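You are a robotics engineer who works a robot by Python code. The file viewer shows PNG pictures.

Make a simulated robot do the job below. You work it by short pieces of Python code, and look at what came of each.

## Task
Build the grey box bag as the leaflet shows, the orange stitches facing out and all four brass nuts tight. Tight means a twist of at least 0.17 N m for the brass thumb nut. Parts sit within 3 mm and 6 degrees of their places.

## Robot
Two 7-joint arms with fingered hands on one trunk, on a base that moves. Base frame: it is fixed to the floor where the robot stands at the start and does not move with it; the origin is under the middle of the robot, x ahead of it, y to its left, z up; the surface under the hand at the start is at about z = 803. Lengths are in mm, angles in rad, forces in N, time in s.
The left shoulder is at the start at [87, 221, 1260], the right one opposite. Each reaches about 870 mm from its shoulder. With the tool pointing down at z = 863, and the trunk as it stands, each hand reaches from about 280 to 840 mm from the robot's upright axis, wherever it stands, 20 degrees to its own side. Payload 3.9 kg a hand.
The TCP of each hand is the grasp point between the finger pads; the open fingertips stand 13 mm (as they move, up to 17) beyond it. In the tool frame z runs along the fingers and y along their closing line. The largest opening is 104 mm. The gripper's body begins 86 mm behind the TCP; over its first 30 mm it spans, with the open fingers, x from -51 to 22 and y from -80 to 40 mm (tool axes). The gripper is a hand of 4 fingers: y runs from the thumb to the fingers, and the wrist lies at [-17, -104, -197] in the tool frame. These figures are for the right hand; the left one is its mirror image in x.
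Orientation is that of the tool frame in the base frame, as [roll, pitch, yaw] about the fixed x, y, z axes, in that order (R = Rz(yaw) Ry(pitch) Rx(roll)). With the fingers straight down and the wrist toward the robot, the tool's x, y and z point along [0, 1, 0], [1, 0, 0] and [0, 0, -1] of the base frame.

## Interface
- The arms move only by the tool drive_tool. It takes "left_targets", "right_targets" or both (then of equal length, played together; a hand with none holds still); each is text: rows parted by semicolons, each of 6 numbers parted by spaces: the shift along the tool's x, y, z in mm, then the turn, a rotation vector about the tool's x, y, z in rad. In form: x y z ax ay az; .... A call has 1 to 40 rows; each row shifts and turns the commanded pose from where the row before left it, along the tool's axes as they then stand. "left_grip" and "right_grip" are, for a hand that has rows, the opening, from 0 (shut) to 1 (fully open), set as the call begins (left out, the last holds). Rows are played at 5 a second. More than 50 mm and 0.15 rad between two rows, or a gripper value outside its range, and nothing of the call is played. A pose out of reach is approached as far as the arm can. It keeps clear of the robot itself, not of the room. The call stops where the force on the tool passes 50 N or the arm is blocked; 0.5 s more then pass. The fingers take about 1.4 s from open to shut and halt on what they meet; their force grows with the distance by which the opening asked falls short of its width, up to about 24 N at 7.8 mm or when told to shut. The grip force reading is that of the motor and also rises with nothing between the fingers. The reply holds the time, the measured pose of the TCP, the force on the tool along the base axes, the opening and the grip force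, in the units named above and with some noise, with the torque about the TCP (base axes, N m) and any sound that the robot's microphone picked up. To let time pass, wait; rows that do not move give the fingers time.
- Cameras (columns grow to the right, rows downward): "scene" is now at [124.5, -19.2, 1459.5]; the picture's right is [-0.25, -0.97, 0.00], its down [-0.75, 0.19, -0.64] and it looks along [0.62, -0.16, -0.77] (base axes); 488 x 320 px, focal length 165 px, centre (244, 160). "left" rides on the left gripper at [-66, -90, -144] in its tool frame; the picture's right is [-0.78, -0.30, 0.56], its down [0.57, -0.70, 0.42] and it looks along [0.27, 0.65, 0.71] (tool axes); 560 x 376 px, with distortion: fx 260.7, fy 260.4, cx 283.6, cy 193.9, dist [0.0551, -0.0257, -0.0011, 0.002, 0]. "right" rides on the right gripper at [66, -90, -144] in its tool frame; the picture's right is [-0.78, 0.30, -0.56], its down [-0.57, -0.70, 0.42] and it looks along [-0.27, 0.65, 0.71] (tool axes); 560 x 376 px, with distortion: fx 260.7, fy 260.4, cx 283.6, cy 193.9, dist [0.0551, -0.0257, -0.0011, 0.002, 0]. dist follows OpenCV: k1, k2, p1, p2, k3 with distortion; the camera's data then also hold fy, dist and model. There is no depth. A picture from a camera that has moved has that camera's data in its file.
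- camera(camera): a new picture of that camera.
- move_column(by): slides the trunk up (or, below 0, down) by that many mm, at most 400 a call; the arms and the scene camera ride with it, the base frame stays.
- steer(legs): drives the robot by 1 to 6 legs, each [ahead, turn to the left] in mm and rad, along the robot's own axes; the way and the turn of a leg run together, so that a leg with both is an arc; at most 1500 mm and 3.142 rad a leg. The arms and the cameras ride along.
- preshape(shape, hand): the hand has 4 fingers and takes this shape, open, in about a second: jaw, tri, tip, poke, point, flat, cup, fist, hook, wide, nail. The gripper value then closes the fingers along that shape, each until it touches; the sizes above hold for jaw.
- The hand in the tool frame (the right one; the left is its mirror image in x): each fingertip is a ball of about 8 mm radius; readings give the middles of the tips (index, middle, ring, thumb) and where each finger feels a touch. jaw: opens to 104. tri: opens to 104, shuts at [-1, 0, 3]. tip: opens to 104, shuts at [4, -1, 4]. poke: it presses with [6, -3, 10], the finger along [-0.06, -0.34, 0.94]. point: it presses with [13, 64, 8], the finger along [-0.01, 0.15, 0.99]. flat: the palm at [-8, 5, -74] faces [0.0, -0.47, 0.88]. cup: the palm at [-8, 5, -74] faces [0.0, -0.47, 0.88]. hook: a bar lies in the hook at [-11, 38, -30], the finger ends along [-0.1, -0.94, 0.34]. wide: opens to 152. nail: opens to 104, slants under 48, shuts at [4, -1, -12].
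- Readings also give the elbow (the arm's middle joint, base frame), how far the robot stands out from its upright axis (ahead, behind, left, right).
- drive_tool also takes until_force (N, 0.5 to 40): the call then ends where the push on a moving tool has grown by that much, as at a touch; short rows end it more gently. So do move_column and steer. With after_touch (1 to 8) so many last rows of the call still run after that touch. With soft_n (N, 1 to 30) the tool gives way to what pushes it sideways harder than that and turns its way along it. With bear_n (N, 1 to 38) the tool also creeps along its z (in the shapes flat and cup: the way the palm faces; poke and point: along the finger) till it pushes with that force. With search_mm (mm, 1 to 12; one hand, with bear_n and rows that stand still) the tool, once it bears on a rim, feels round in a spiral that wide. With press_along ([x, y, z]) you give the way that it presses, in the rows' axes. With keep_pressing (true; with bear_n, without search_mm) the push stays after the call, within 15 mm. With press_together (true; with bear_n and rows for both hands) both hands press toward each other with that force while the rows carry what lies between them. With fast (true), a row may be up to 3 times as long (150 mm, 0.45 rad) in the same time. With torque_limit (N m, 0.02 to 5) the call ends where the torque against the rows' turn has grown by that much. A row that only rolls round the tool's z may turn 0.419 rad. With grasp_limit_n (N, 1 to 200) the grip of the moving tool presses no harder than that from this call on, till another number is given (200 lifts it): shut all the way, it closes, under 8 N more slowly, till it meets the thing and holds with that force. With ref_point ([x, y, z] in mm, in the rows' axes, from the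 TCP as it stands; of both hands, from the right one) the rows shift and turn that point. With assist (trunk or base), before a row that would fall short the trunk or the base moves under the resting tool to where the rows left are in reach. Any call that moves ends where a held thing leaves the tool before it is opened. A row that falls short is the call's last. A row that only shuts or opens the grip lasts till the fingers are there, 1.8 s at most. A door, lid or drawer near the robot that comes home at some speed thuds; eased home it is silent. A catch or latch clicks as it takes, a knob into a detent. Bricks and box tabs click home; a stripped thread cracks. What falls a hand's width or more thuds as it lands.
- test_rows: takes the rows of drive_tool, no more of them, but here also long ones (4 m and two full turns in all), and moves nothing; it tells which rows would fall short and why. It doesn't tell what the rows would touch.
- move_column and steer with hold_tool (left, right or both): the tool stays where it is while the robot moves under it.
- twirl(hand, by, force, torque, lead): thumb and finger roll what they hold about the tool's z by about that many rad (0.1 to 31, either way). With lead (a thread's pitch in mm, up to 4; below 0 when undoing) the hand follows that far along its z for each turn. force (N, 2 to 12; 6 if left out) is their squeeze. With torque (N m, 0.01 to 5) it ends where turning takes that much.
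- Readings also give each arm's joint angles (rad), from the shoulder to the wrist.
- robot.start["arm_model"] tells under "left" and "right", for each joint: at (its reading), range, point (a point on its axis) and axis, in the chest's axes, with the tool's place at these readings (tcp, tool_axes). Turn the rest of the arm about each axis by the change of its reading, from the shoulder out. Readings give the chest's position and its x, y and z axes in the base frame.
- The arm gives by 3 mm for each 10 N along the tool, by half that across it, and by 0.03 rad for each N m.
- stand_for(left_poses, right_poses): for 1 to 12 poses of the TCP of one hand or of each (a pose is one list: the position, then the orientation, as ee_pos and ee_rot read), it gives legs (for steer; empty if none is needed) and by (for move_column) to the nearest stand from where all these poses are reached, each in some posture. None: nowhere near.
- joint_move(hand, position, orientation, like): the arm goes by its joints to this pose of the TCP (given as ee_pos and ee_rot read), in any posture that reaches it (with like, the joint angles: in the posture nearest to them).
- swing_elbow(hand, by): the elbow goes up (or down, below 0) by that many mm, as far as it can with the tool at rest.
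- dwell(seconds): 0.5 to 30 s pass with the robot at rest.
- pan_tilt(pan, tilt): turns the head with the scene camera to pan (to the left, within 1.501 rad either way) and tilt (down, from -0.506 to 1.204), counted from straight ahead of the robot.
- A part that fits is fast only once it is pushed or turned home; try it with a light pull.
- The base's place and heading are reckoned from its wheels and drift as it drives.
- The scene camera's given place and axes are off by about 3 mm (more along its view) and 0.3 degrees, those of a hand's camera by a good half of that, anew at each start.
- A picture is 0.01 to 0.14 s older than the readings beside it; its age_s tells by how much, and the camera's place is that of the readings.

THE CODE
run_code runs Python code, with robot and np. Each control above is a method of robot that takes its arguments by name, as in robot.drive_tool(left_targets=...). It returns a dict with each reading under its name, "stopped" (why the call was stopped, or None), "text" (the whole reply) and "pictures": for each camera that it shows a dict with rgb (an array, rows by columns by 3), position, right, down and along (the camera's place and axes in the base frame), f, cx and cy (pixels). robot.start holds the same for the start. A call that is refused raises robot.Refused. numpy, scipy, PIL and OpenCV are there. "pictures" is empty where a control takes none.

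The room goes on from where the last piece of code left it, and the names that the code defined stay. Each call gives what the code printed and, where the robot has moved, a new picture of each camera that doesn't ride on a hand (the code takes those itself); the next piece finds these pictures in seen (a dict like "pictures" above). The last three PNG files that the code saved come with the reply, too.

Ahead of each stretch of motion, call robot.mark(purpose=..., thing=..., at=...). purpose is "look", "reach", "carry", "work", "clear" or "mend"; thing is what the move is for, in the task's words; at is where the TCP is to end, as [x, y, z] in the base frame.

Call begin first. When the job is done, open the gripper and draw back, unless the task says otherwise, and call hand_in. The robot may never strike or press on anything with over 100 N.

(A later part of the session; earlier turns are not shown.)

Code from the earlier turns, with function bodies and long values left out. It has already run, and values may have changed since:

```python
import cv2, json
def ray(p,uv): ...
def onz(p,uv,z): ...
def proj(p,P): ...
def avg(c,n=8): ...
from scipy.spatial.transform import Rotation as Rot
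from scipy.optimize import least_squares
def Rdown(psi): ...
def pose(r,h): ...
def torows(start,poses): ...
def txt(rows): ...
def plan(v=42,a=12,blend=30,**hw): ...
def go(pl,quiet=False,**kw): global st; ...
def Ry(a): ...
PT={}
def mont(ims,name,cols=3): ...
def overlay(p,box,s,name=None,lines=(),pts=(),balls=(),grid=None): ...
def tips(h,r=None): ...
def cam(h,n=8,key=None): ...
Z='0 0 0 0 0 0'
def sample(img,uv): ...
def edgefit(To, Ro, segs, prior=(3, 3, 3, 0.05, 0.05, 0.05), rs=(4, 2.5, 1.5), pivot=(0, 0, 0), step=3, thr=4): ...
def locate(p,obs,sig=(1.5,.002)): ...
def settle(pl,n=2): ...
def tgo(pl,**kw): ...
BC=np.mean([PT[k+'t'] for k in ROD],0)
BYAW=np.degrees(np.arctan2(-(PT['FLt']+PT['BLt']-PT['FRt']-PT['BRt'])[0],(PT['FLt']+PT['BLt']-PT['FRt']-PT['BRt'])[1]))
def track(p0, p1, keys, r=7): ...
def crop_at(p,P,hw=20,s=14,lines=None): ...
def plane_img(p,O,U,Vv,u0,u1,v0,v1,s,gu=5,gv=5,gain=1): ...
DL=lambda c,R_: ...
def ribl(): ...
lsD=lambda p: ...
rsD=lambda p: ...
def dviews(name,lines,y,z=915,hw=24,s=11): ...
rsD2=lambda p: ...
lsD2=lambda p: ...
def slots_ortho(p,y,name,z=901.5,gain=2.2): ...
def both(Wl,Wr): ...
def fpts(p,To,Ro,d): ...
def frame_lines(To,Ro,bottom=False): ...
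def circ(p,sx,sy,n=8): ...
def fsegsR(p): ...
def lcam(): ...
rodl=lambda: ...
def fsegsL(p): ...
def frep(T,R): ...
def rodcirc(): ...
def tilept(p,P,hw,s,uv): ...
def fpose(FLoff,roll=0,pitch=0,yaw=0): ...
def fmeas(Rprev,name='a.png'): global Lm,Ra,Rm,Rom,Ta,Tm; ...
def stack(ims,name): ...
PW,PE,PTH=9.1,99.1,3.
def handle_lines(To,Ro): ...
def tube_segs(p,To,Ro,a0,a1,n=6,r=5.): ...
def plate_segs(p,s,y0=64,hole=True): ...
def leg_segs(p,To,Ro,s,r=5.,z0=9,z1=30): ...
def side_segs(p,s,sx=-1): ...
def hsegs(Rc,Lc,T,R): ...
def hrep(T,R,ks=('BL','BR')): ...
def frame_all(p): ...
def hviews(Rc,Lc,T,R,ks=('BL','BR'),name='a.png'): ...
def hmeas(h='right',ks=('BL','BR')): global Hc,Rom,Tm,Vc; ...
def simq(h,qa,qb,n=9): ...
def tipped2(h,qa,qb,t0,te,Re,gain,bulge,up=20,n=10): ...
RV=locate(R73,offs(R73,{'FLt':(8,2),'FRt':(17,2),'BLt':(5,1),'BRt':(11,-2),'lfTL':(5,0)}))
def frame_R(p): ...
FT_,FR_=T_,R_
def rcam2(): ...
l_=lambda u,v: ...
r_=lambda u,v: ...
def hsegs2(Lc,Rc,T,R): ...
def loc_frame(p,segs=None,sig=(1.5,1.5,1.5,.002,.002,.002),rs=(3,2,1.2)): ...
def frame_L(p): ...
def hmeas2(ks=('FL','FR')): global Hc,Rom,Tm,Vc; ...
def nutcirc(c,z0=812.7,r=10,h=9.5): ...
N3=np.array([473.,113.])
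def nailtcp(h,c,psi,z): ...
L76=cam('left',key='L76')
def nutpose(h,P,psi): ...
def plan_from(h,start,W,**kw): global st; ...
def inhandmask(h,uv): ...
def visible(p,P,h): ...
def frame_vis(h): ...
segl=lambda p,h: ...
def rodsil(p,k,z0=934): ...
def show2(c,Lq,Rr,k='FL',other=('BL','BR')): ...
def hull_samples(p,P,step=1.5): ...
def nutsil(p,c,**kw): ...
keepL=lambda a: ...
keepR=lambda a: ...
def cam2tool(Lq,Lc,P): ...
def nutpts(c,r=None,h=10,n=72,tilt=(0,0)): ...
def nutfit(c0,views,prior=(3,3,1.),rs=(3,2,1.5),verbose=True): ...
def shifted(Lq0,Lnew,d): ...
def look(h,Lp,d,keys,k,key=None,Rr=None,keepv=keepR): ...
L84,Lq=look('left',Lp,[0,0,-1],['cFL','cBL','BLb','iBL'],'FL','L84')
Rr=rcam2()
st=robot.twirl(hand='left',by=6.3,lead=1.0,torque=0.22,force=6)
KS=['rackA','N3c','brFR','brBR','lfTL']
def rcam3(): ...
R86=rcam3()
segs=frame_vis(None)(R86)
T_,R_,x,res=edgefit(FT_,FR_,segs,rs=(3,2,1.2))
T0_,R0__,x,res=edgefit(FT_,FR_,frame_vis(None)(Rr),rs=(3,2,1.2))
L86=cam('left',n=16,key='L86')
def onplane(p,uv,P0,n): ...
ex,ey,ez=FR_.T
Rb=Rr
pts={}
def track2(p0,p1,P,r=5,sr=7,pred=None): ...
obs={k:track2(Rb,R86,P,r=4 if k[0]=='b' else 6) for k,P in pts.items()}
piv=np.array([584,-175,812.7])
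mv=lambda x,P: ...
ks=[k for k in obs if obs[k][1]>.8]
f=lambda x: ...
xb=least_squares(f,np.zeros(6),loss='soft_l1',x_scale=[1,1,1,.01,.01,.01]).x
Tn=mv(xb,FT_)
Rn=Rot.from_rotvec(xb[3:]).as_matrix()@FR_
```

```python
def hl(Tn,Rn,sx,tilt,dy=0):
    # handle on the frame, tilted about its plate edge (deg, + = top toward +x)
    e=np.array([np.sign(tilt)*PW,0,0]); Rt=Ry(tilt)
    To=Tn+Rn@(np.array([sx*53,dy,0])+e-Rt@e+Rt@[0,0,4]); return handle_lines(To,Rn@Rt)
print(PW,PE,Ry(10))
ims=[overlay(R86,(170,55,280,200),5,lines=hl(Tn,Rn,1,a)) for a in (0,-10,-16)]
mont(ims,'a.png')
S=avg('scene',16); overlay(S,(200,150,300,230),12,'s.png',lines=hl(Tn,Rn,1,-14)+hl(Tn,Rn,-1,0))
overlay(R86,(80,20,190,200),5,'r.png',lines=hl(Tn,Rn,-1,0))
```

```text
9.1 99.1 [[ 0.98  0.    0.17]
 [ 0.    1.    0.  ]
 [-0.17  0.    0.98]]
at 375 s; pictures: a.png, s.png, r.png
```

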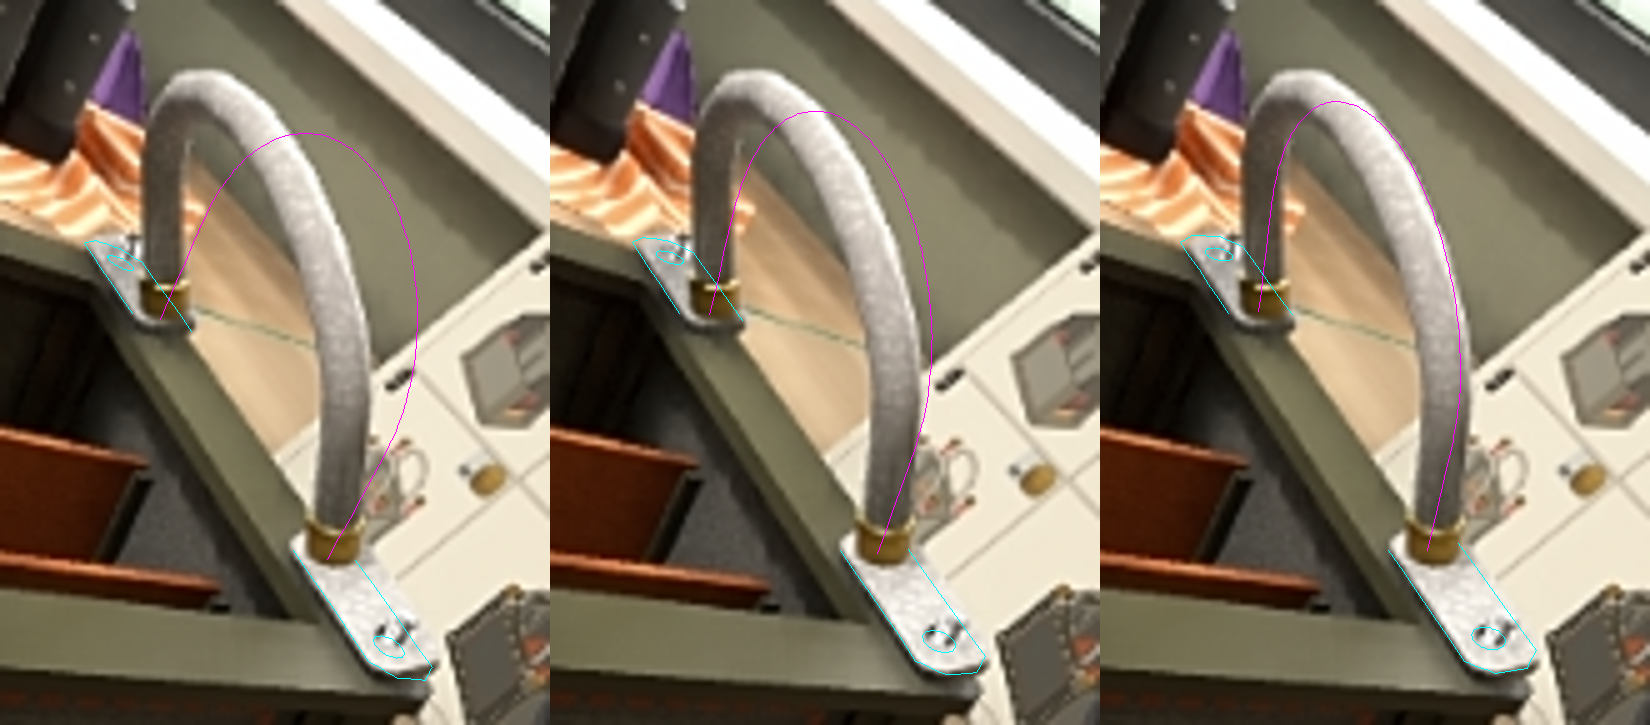

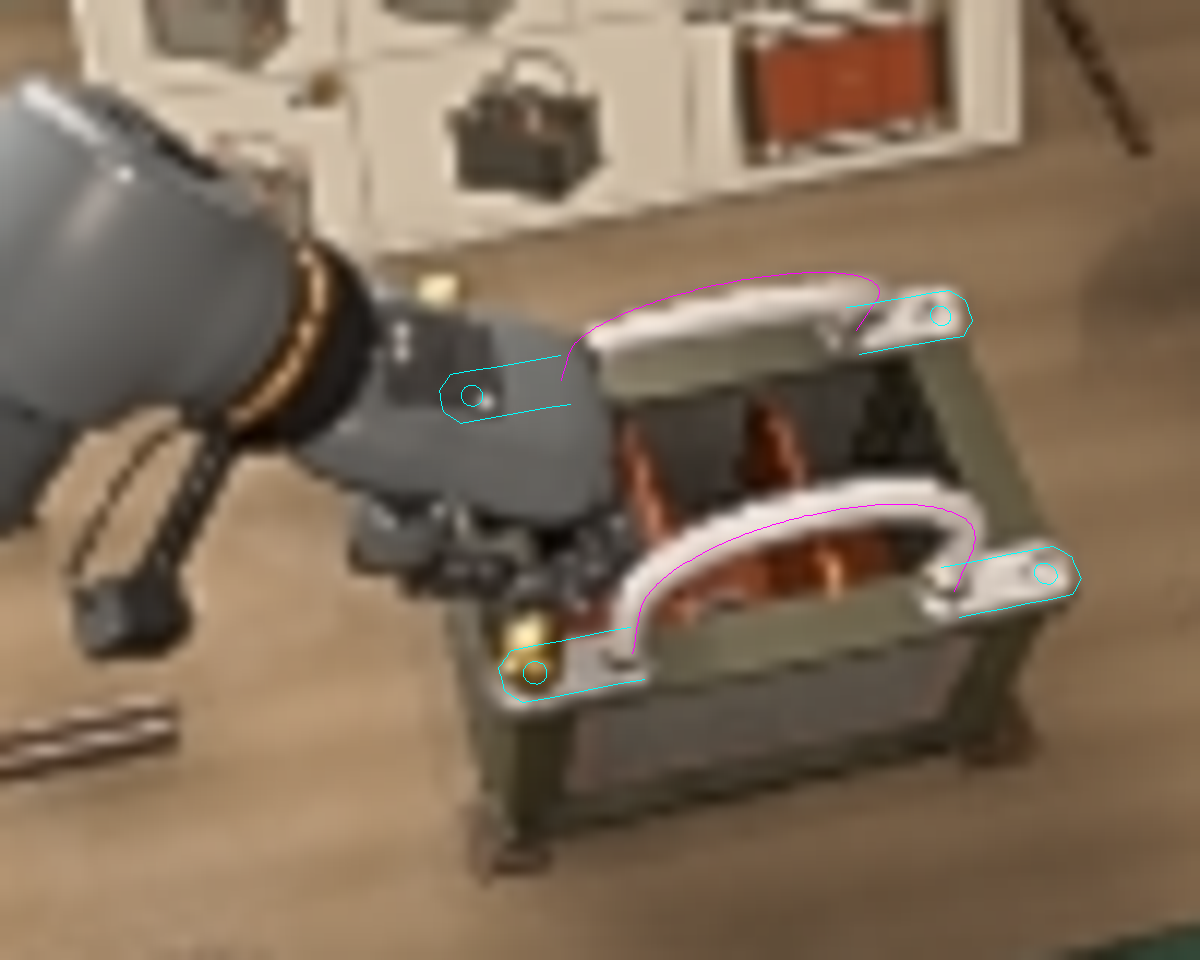

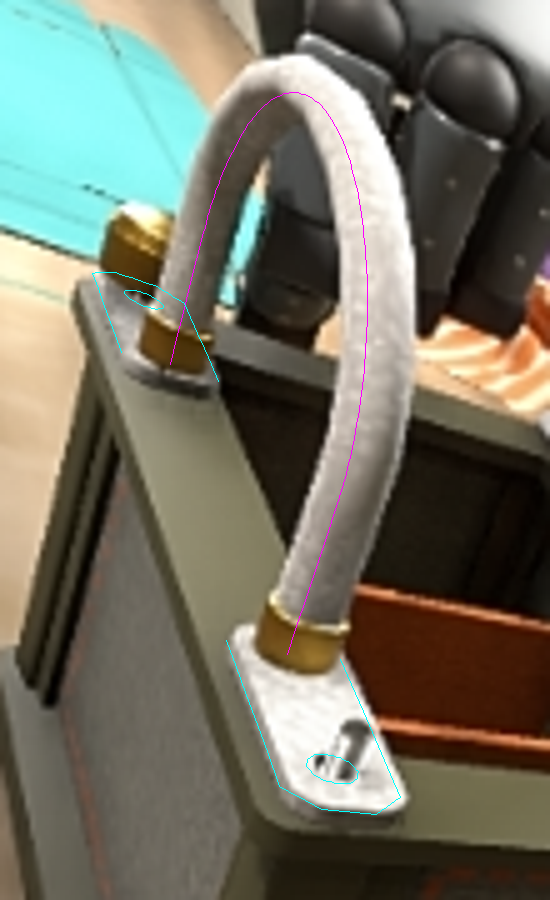

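```python
PCL=np.array([-4.2,-1.0,0])
def at_nut(h,c,psi,z):
    R=Rdown(psi); pc=PCL*[1 if h=='left' else -1,1,1]; return np.array([c[0],c[1],z])-R@pc,R
Wl=[at_nut('left',(558,-78),-95,958),at_nut('left',(555,-35),-75,968),at_nut('left',(542,-35),0,970),at_nut('left',(532.5,-80),34,968),at_nut('left',(532.5,-87.6),38,958)]
pl=settle(plan(left=Wl,v=24,a=8,blend=12),3)
robot.mark(purpose='mend',thing='brass nut, to set the bag down in its stops',at=Wl[-1][0].tolist())
tgo(pl,left_grip=0.32); print(st['left_joint angles'],st['left_fingertips'])
L87=cam('left',key='L87'); R87=rcam3()
overlay(L87,(0,0,560,376),2.5,'l.png',lines=frame_lines(Tn,Rn)+[nutsil(L87,[532.5,-87.6,943.5])],balls=[(c_,8) for c_ in tips('left')[[0,3]]])
overlay(R87,(40,0,280,220),5,'r.png',lines=[nutsil(R87,[532.5,-87.6,943.5])],balls=[(c_,8) for c_ in tips('left')[[0,3]]])
```

```text
t 383.0 stopped None
left [530.9 -82.8 959.2] [3.14, 0.0, 2.243] F [ 0.  -0.6 -0.4] M [0.02, 0.02, 0.04] w 31.7 g 0.0
left joints allow a turn about the tool's z of: [4.189, -0.349]
left_mean force [0.13, -0.13, -0.1]
[1.016, 0.211, -1.599, 1.871, 0.585, -2.012, 2.522] [[-8.6, 22.7, -11.0], [10.8, -3.5, -45.7], [30.4, -6.3, -53.7], [0.2, -24.8, -13.1]]
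tracked ['rackA', 'N3c', 'brFR', 'brBR', 'lfTL']
locate [-0.12 -0.07 -0.04 -0.06  0.04  0.03] [0.1  0.04 0.09 0.08 0.04]
at 383 s; pictures: scene, l.png, r.png
```

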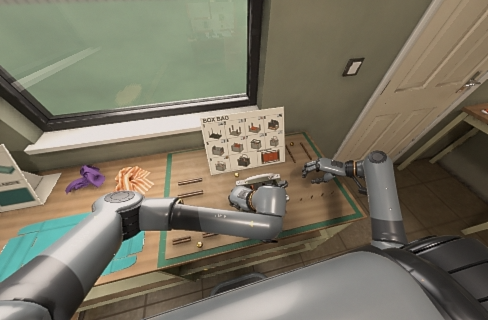

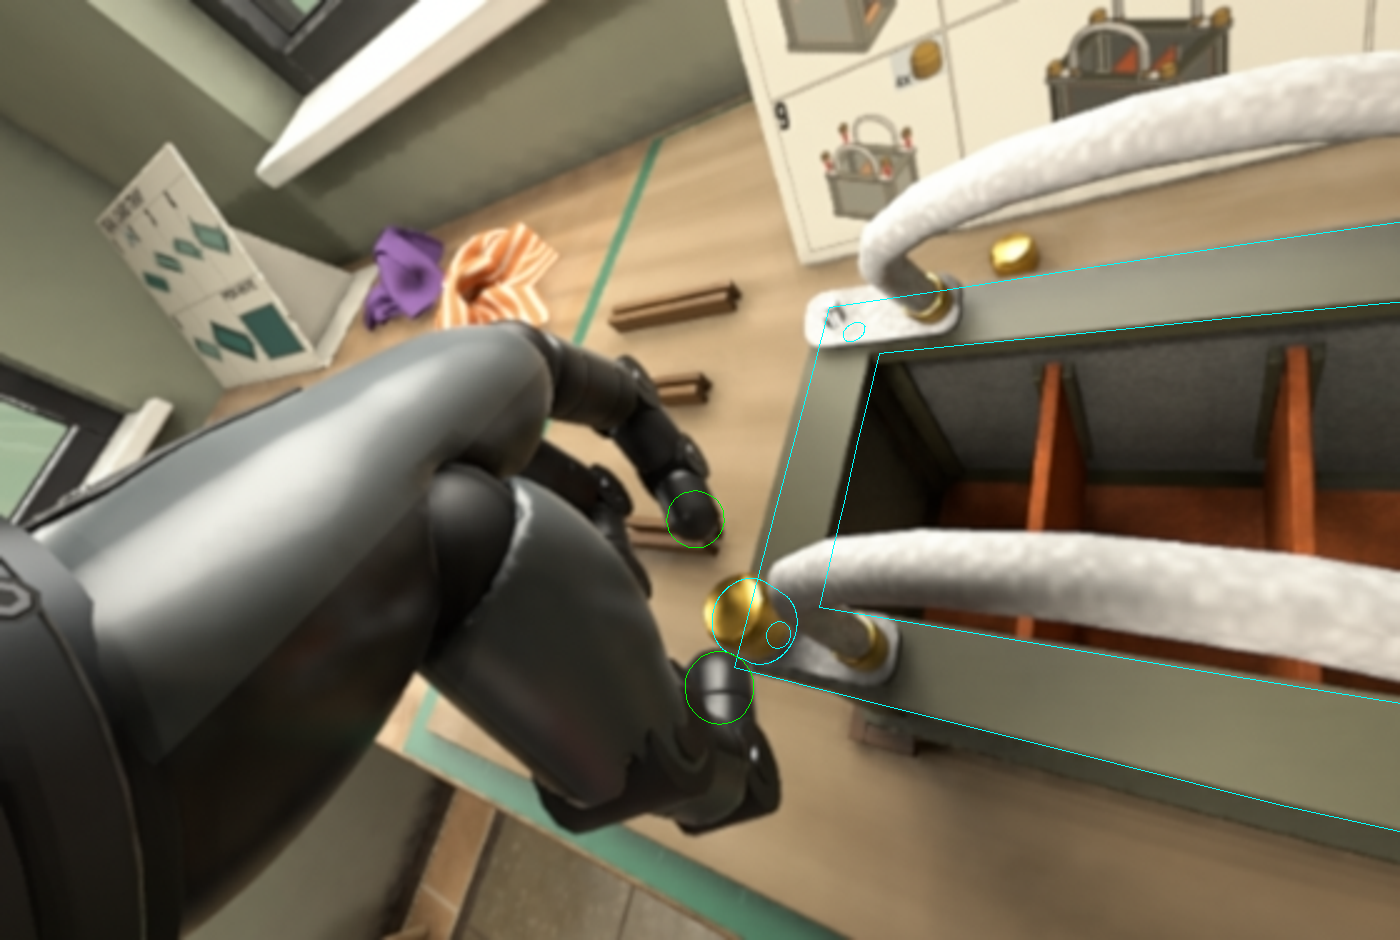

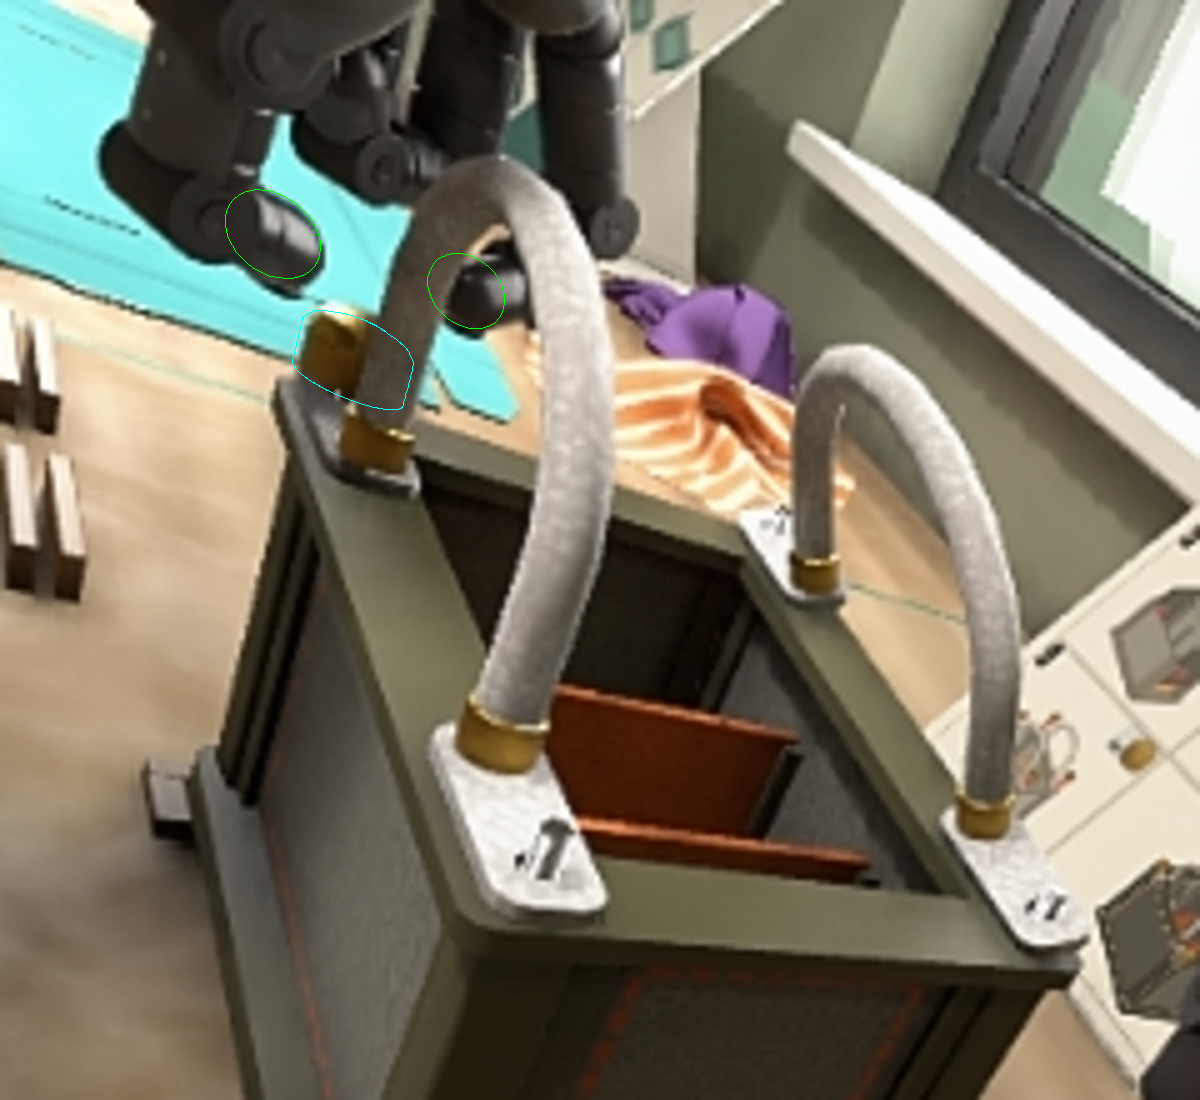

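```python
FT0_,FR0_=FT_.copy(),FR_.copy(); PT0={k:np.array(v) for k,v in PT.items()}
FT_,FR_=Tn,Rn
Lq=loc_frame(L87,frame_vis('left'),rs=(4,2.5,1.2),sig=(2,2,2,.002,.002,.002))
keepL2=lambda a:((a>60)&(a<232))|((a>280)&(a<310))
c=nutfit([532.5,-87.6,943.7],[(Lq,keepL2),(R87,keepR)]); g=cam2tool(Lq,L87,c); print('nut in tool',g)
mont([crop_at(Lq,c+[0,0,2],30,10,[nutsil(Lq,c)]),crop_at(R87,c,20,15,[nutsil(R87,c)])],'a.png',2)
overlay(Lq,(240,80,560,340),4,'l.png',lines=segl(Lq,'left'))
```

```text
loc_frame [-0.6  -2.48 -0.62] [-1.56  0.35 -3.47] [0.02, -0.07, 0.06, -0.09, 0.12]
nut [533.25 -88.62 943.76] bias [0.2  0.02] [22, 10]
nut in tool [-3.98  0.19 14.64]
at 383 s; pictures: a.png, l.png
```

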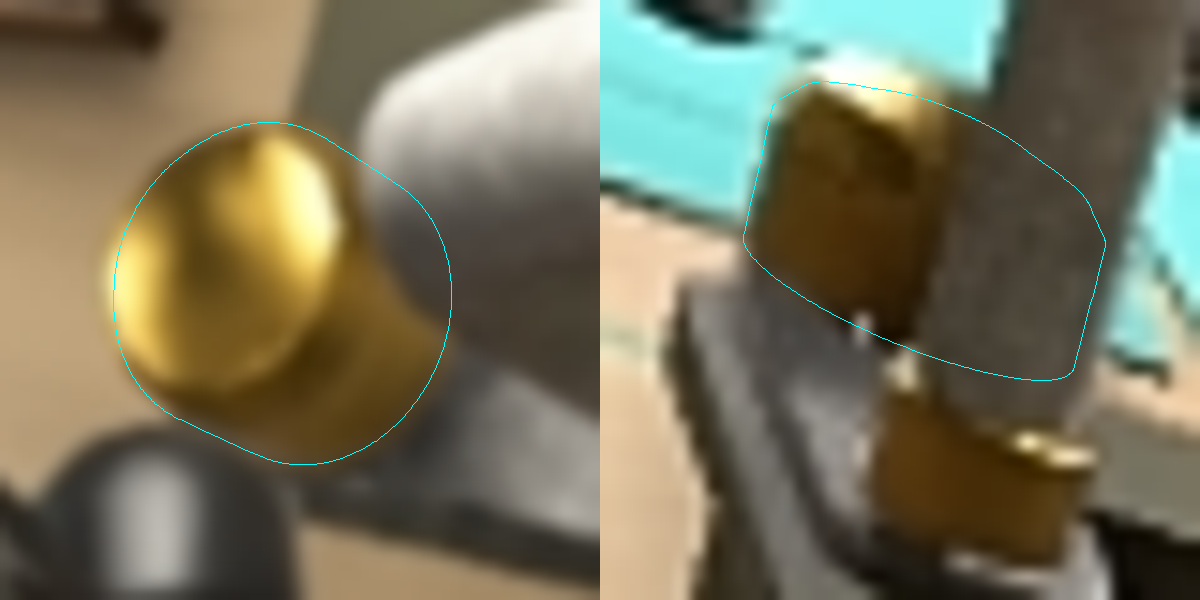

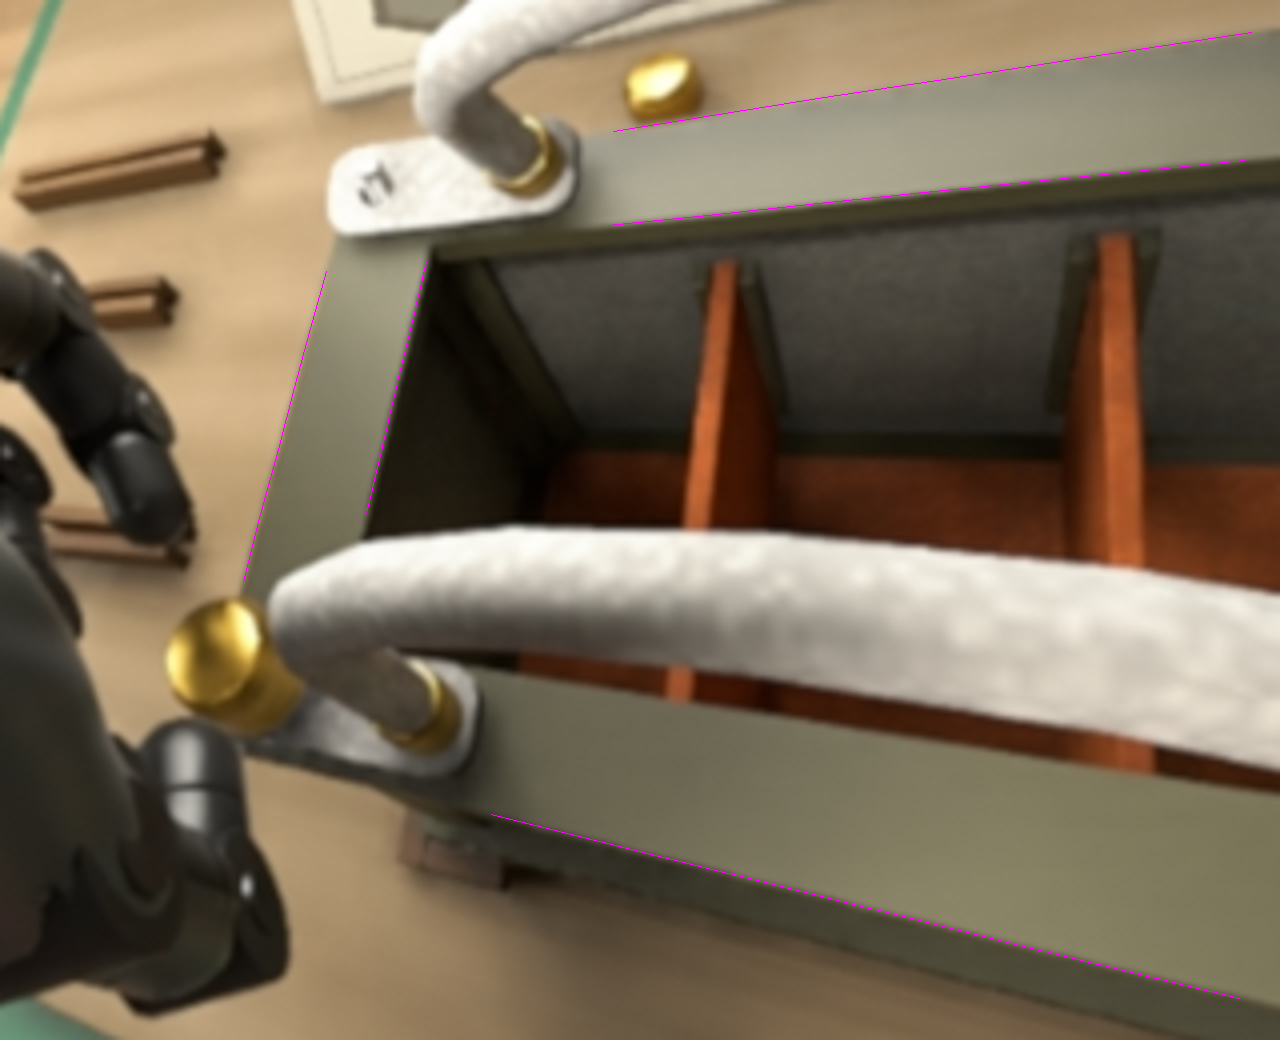

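```python
t,R=pose(st,'left'); dd=R@(g-np.array([-4.1,-1.0,-5.5])); print(dd)
P=[(t+[dd[0],dd[1],0]+np.array([0,0,dd[2]])*s,R) for s in (.08,.2,.4,.6,.8,.93,1)]
go(settle({'left_targets':txt(torows((t,R),P))},1),until_force=3)
L88=cam('left',key='L88'); R88=rcam3()
Lq=loc_frame(L88,frame_vis('left'),rs=(4,2.5,1.2),sig=(2,2,2,.002,.002,.002))
c=nutfit(c,[(Lq,keepL2),(R88,keepR)]); g=cam2tool(Lq,L88,c); print('nut in tool',g, st['left_fingertips'])
mont([crop_at(L88,c+[0,0,2],45,7,[nutsil(Lq,c)]),crop_at(R88,c,32,10,[nutsil(R88,c)])],'a.png',2)
```

```text
[  0.88   0.85 -20.14]
t 384.8 stopped None
left [532.5 -83.1 939. ] [3.138, -0.001, 2.241] F [0.9 0.2 0.2] M [0.0, 0.01, 0.02] w 31.7 g 0.2
left joints allow a turn about the tool's z of: [4.363, -0.349]
tracked ['rackA', 'N3c', 'brFR', 'brBR', 'lfTL']
locate [-0.08 -0.16 -0.06 -0.13 -0.    0.06] [0.05 0.07 0.04 0.14 0.06]
loc_frame [ 0.45 -2.69 -0.1 ] [-3.23  0.71 -2.48] [0.01, -0.1, 0.07, -0.11, 0.13]
nut [532.27 -87.17 943.97] bias [0.03 0.16] [31, 17]
nut in tool [-0.14 -1.17 -5.44] [[-8.6, 22.7, -11.0], [10.8, -3.5, -45.7], [30.4, -6.3, -53.7], [0.2, -24.8, -13.1]]
at 385 s; pictures: scene, a.png
```

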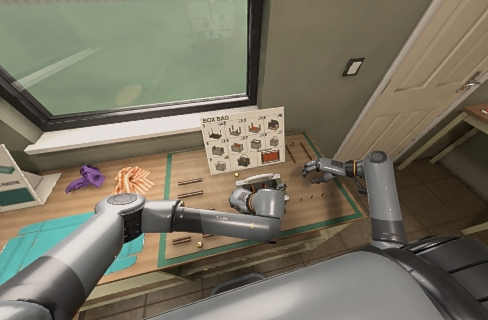

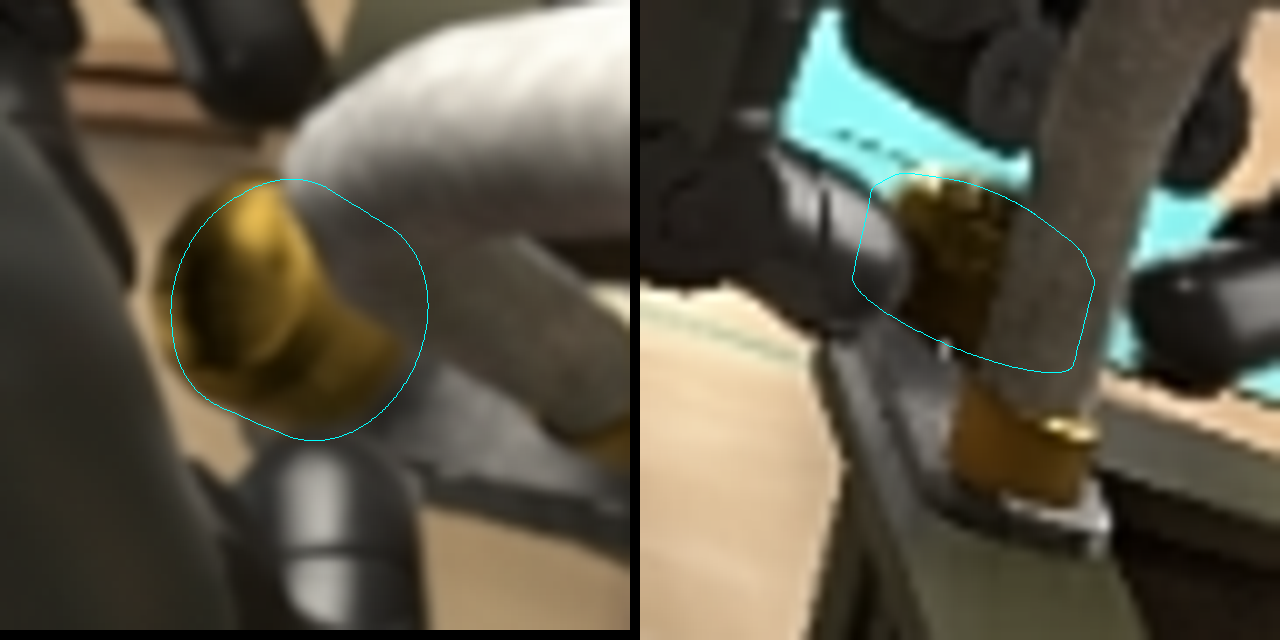

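```python
def toolsil(L,g): 
    t,R=L['ee']; return nutsil(L,t+R@np.array(g,float))
bx=(235,185,335,300)
mont([overlay(L,bx,6,lines=[toolsil(L,[-4.1,-1,-5.5]),(toolsil(L,g),(255,0,255))],balls=[]) for L in (L84,L88)],'a.png',2)
```

```text
at 385 s; pictures: a.png
```

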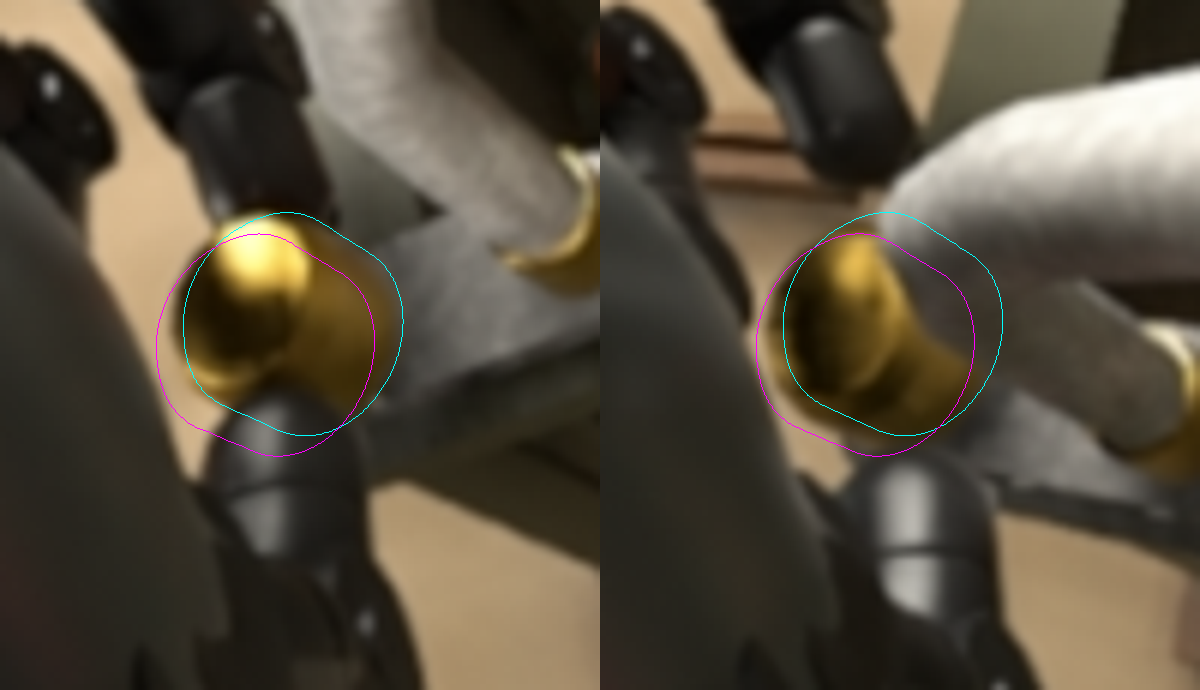

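```python
go({'left_targets':'2.6 0 0 0 0 0; '+Z},quiet=True)
go({'left_targets':Z},left_grip=0,grasp_limit_n=9); print(st['left_fingertips'])
L89=cam('left',key='L89'); R89=rcam3()
Lq=loc_frame(L89,frame_vis('left'),rs=(4,2.5,1.2),sig=(2,2,2,.002,.002,.002))
keepL3=lambda a:((a>90)&(a<232))|((a>300)&(a<330))
c=nutfit(c,[(Lq,keepL3),(R89,keepR)]); g=cam2tool(Lq,L89,c); print('nut in tool',g)
mont([overlay(L89,bx,6,lines=[toolsil(L89,[-4.1,-1,-5.5]),(toolsil(L89,g),(255,0,255))]),crop_at(R89,c,32,10,[nutsil(R89,c)]),overlay(R89,(60,135,100,175),16)],'a.png',3)
```

```text
t 386.9 stopped None
left [531.6 -81.2 938.4] [3.138, -0.001, 2.243] F [ 1.1  0.3 -0.5] M [-0.01, -0.01, 0.0] w 13.9 g 9.2
left joints allow a turn about the tool's z of: [4.363, -0.349]
left_mean force [0.0, 0.24, 0.04]
left_touch [[-7.4, 7.1, -11.4], None, None, [-1.6, -12.9, -13.7]]
[[-8.4, 12.1, -10.5], [10.7, -3.3, -50.7], [30.0, -7.5, -59.5], [0.5, -19.0, -12.9]]
tracked ['rackA', 'N3c', 'brFR', 'brBR', 'lfTL']
locate [ 0.02 -0.07 -0.06 -0.12  0.02 -0.02] [0.04 0.05 0.03 0.09 0.04]
loc_frame [-0.45 -2.82 -0.05] [-2.05  0.2  -3.38] [0.03, -0.06, 0.06, -0.11, 0.13]
nut [533.19 -88.73 944.16] bias [0.18 0.42] [33, 19]
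nut in tool [-4.45 -1.33 -6.04]
at 387 s; pictures: scene, a.png
```

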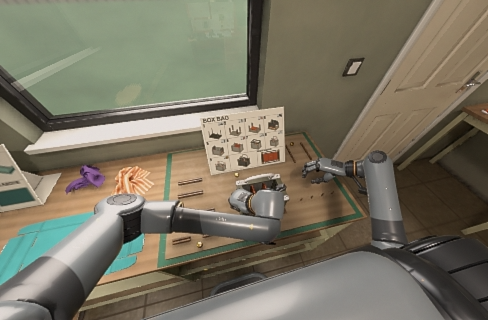

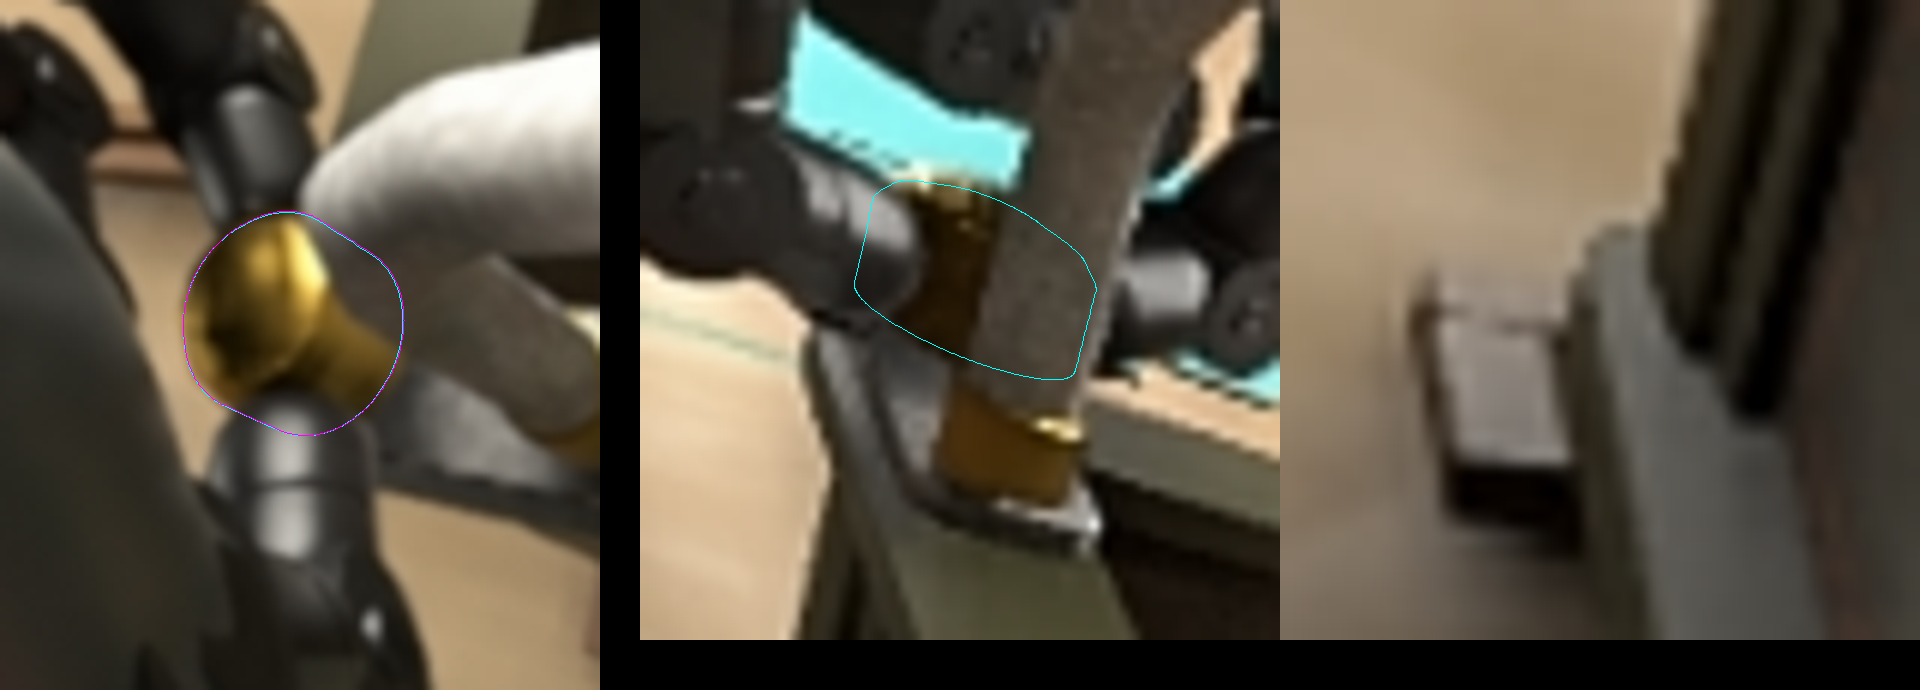

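```python
t,R=pose(st,'left')
P=[(t+np.array([2.6,-0.6,-0.6])*s,R) for s in (.25,.5,.75,1)]
robot.mark(purpose='mend',thing='box bag, back down into its stops',at=(t+[2,3,-6]).tolist())
go(settle({'left_targets':txt(torows((t,R),P))},2))
R90=rcam3()
def bagmove(Rn_,x0=None,show=False):
    x0=np.zeros(6) if x0 is None else x0
    obs={k:track2(Rb,Rn_,P,r=4 if k[0]=='b' else 6,sr=5,pred=mv(x0,P)) for k,P in pts.items()}
    ks=[k for k in obs if obs[k][1]>.8]
    f=lambda x:np.concatenate([(proj(Rn_,mv(x,pts[k]))[0]-obs[k][0])/.3 for k in ks])
    x=least_squares(f,x0,loss='soft_l1',x_scale=[1,1,1,.01,.01,.01]).x; print('bag',np.round(x*[1,1,1,57.3,57.3,57.3],2),len(ks))
    for nm,sx,sy in (('FL',-1,1),('FR',-1,-1),('BL',1,1),('BR',1,-1)):
        P=np.r_[(FT0_+FR0_@[sx*65,sy*100,0])[:2],812.7]; print(nm,np.round(mv(x,P)-P,1),'tip',np.round(mv(x,PT0[nm+'t']),1),end='; ')
    print(); return x
xb=bagmove(R90,xb)
mont([overlay(R89,(60,135,100,175),14),overlay(R90,(60,135,100,175),14),crop_at(R90,c,28,10,[nutsil(R90,c)])],'a.png',3)
```

```text
t 388.9 stopped None
left [533.  -81.4 937.4] [3.138, -0.001, 2.243] F [0.8 0.8 0.1] M [0.02, -0.03, 0.01] w 12.2 g 9.6
left joints allow a turn about the tool's z of: [4.363, -0.349]
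left_mean force [-0.44, 1.14, 0.17]
left_touch [[-7.4, 6.7, -10.7], None, None, [-1.5, -12.8, -13.9]]
tracked ['rackA', 'N3c', 'brFR', 'brBR', 'lfTL']
locate [ 0.11 -0.03 -0.03 -0.11 -0.05 -0.06] [0.04 0.05 0.08 0.2  0.07]
bag [-0.42 -2.06  2.07  0.7  -0.02 -0.2 ] 11
FL [-0.1 -1.9  3.3] tip [534.4 -87.5 946.4]; FR [-0.8 -1.8  0.9] tip [ 527.4 -263.3  944.1]; BL [-0.1 -2.3  3.3] tip [640.4 -91.  946.1]; BR [-0.8 -2.3  0.8] tip [ 633.5 -267.4  944. ];
at 389 s; pictures: scene, a.png
```

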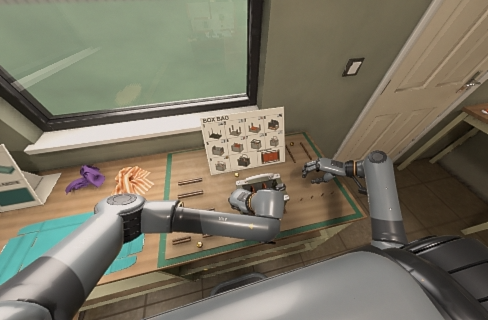

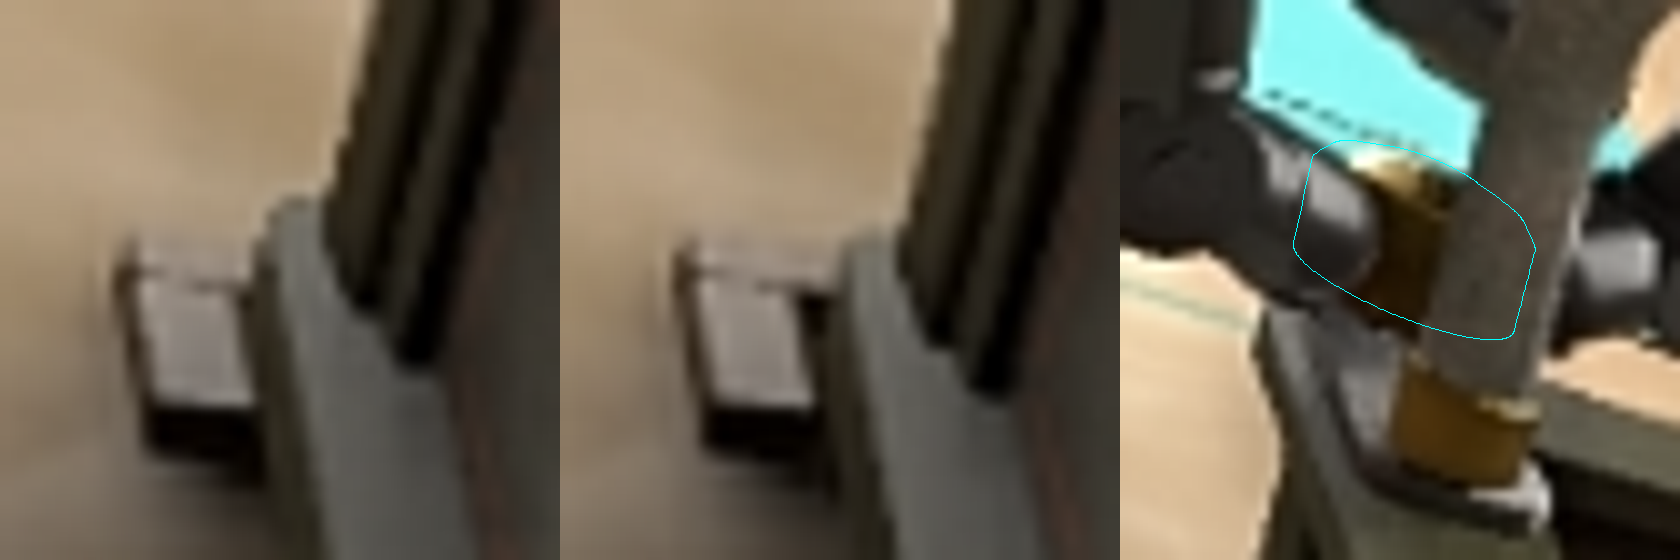

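```python
t,R=pose(st,'left')
P=[(t+np.array([0,2.2,-3.6])*s,R) for s in (.3,.6,.85,1)]
go(settle({'left_targets':txt(torows((t,R),P))},2))
R91=rcam3(); xb=bagmove(R91,xb)
L91=cam('left',key='L91')
mont([overlay(Rb,(60,135,100,175),14),overlay(R91,(60,135,100,175),14),crop_at(R91,c,28,10),overlay(L91,bx,5,lines=[toolsil(L91,[-4.1,-1,-5.5])])],'a.png',2)
```

```text
t 390.3 stopped None
left [531.3 -79.9 934.4] [3.14, -0.003, 2.243] F [-0.1  0.2 -0.6] M [0.01, -0.04, 0.0] w 12.1 g 9.6
left joints allow a turn about the tool's z of: [4.363, -0.349]
left_mean force [0.86, 1.43, -0.36]
left_touch [[-7.0, 7.3, -10.7], None, None, [-1.9, -13.1, -13.8]]
tracked ['rackA', 'N3c', 'brFR', 'brBR', 'lfTL']
locate [ 0.18 -0.03 -0.09 -0.18 -0.   -0.02] [0.12 0.03 0.04 0.14 0.18]
bag [-0.85 -2.02  1.08  0.03 -0.19 -0.12] 11
FL [-0.6 -1.9  0.9] tip [533.4 -86.  944.2]; FR [-1.1 -1.9  0.8] tip [ 526.7 -261.8  943.9]; BL [-0.6 -2.2  1.4] tip [639.5 -89.4 944.3]; BR [-1.1 -2.1  1.2] tip [ 632.8 -265.8  944.2]; 
Traceback (most recent call last):
  File "code244", line 6, in <module>
    mont([overlay(Rb,(60,135,100,175),14),overlay(R91,(60,135,100,175),14),crop_at(R91,c,28,10),overlay(L91,bx,5,lines=[toolsil(L91,[-4.1,-1,-5.5])])],'a.png',2)
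                                                                           ~~~~~~~^^^^^^^^^^^^^
  File "code136", line 11, in crop_at
    u=proj(p,P)[0].astype(int); return overlay(p,(u[0]-hw,u[1]-hw,u[0]+hw,u[1]+hw),s,lines=lines)
                                       ~~~~~~~^^^^^^^^^^^^^^^^^^^^^^^^^^^^^^^^^^^^^^^^^^^^^^^^^^^
  File "code18", line 6, in overlay
    for L in lines:
             ^^^^^
TypeError: 'NoneType' object is not iterable
at 390 s; pictures: scene
```

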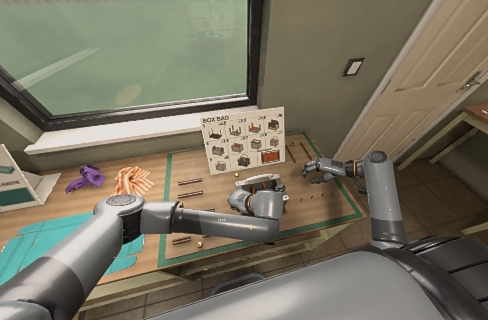

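```python
mont([overlay(Rb,(60,135,100,175),14),overlay(R91,(60,135,100,175),14),crop_at(R91,c,28,10,[]),overlay(L91,bx,5,lines=[toolsil(L91,[-4.1,-1,-5.5])])],'a.png',2)
mont([overlay(Rb,(70,230,240,300),8),overlay(R91,(70,230,240,300),8)],'b.png',1)
```

```text
at 390 s; pictures: a.png, b.png
```

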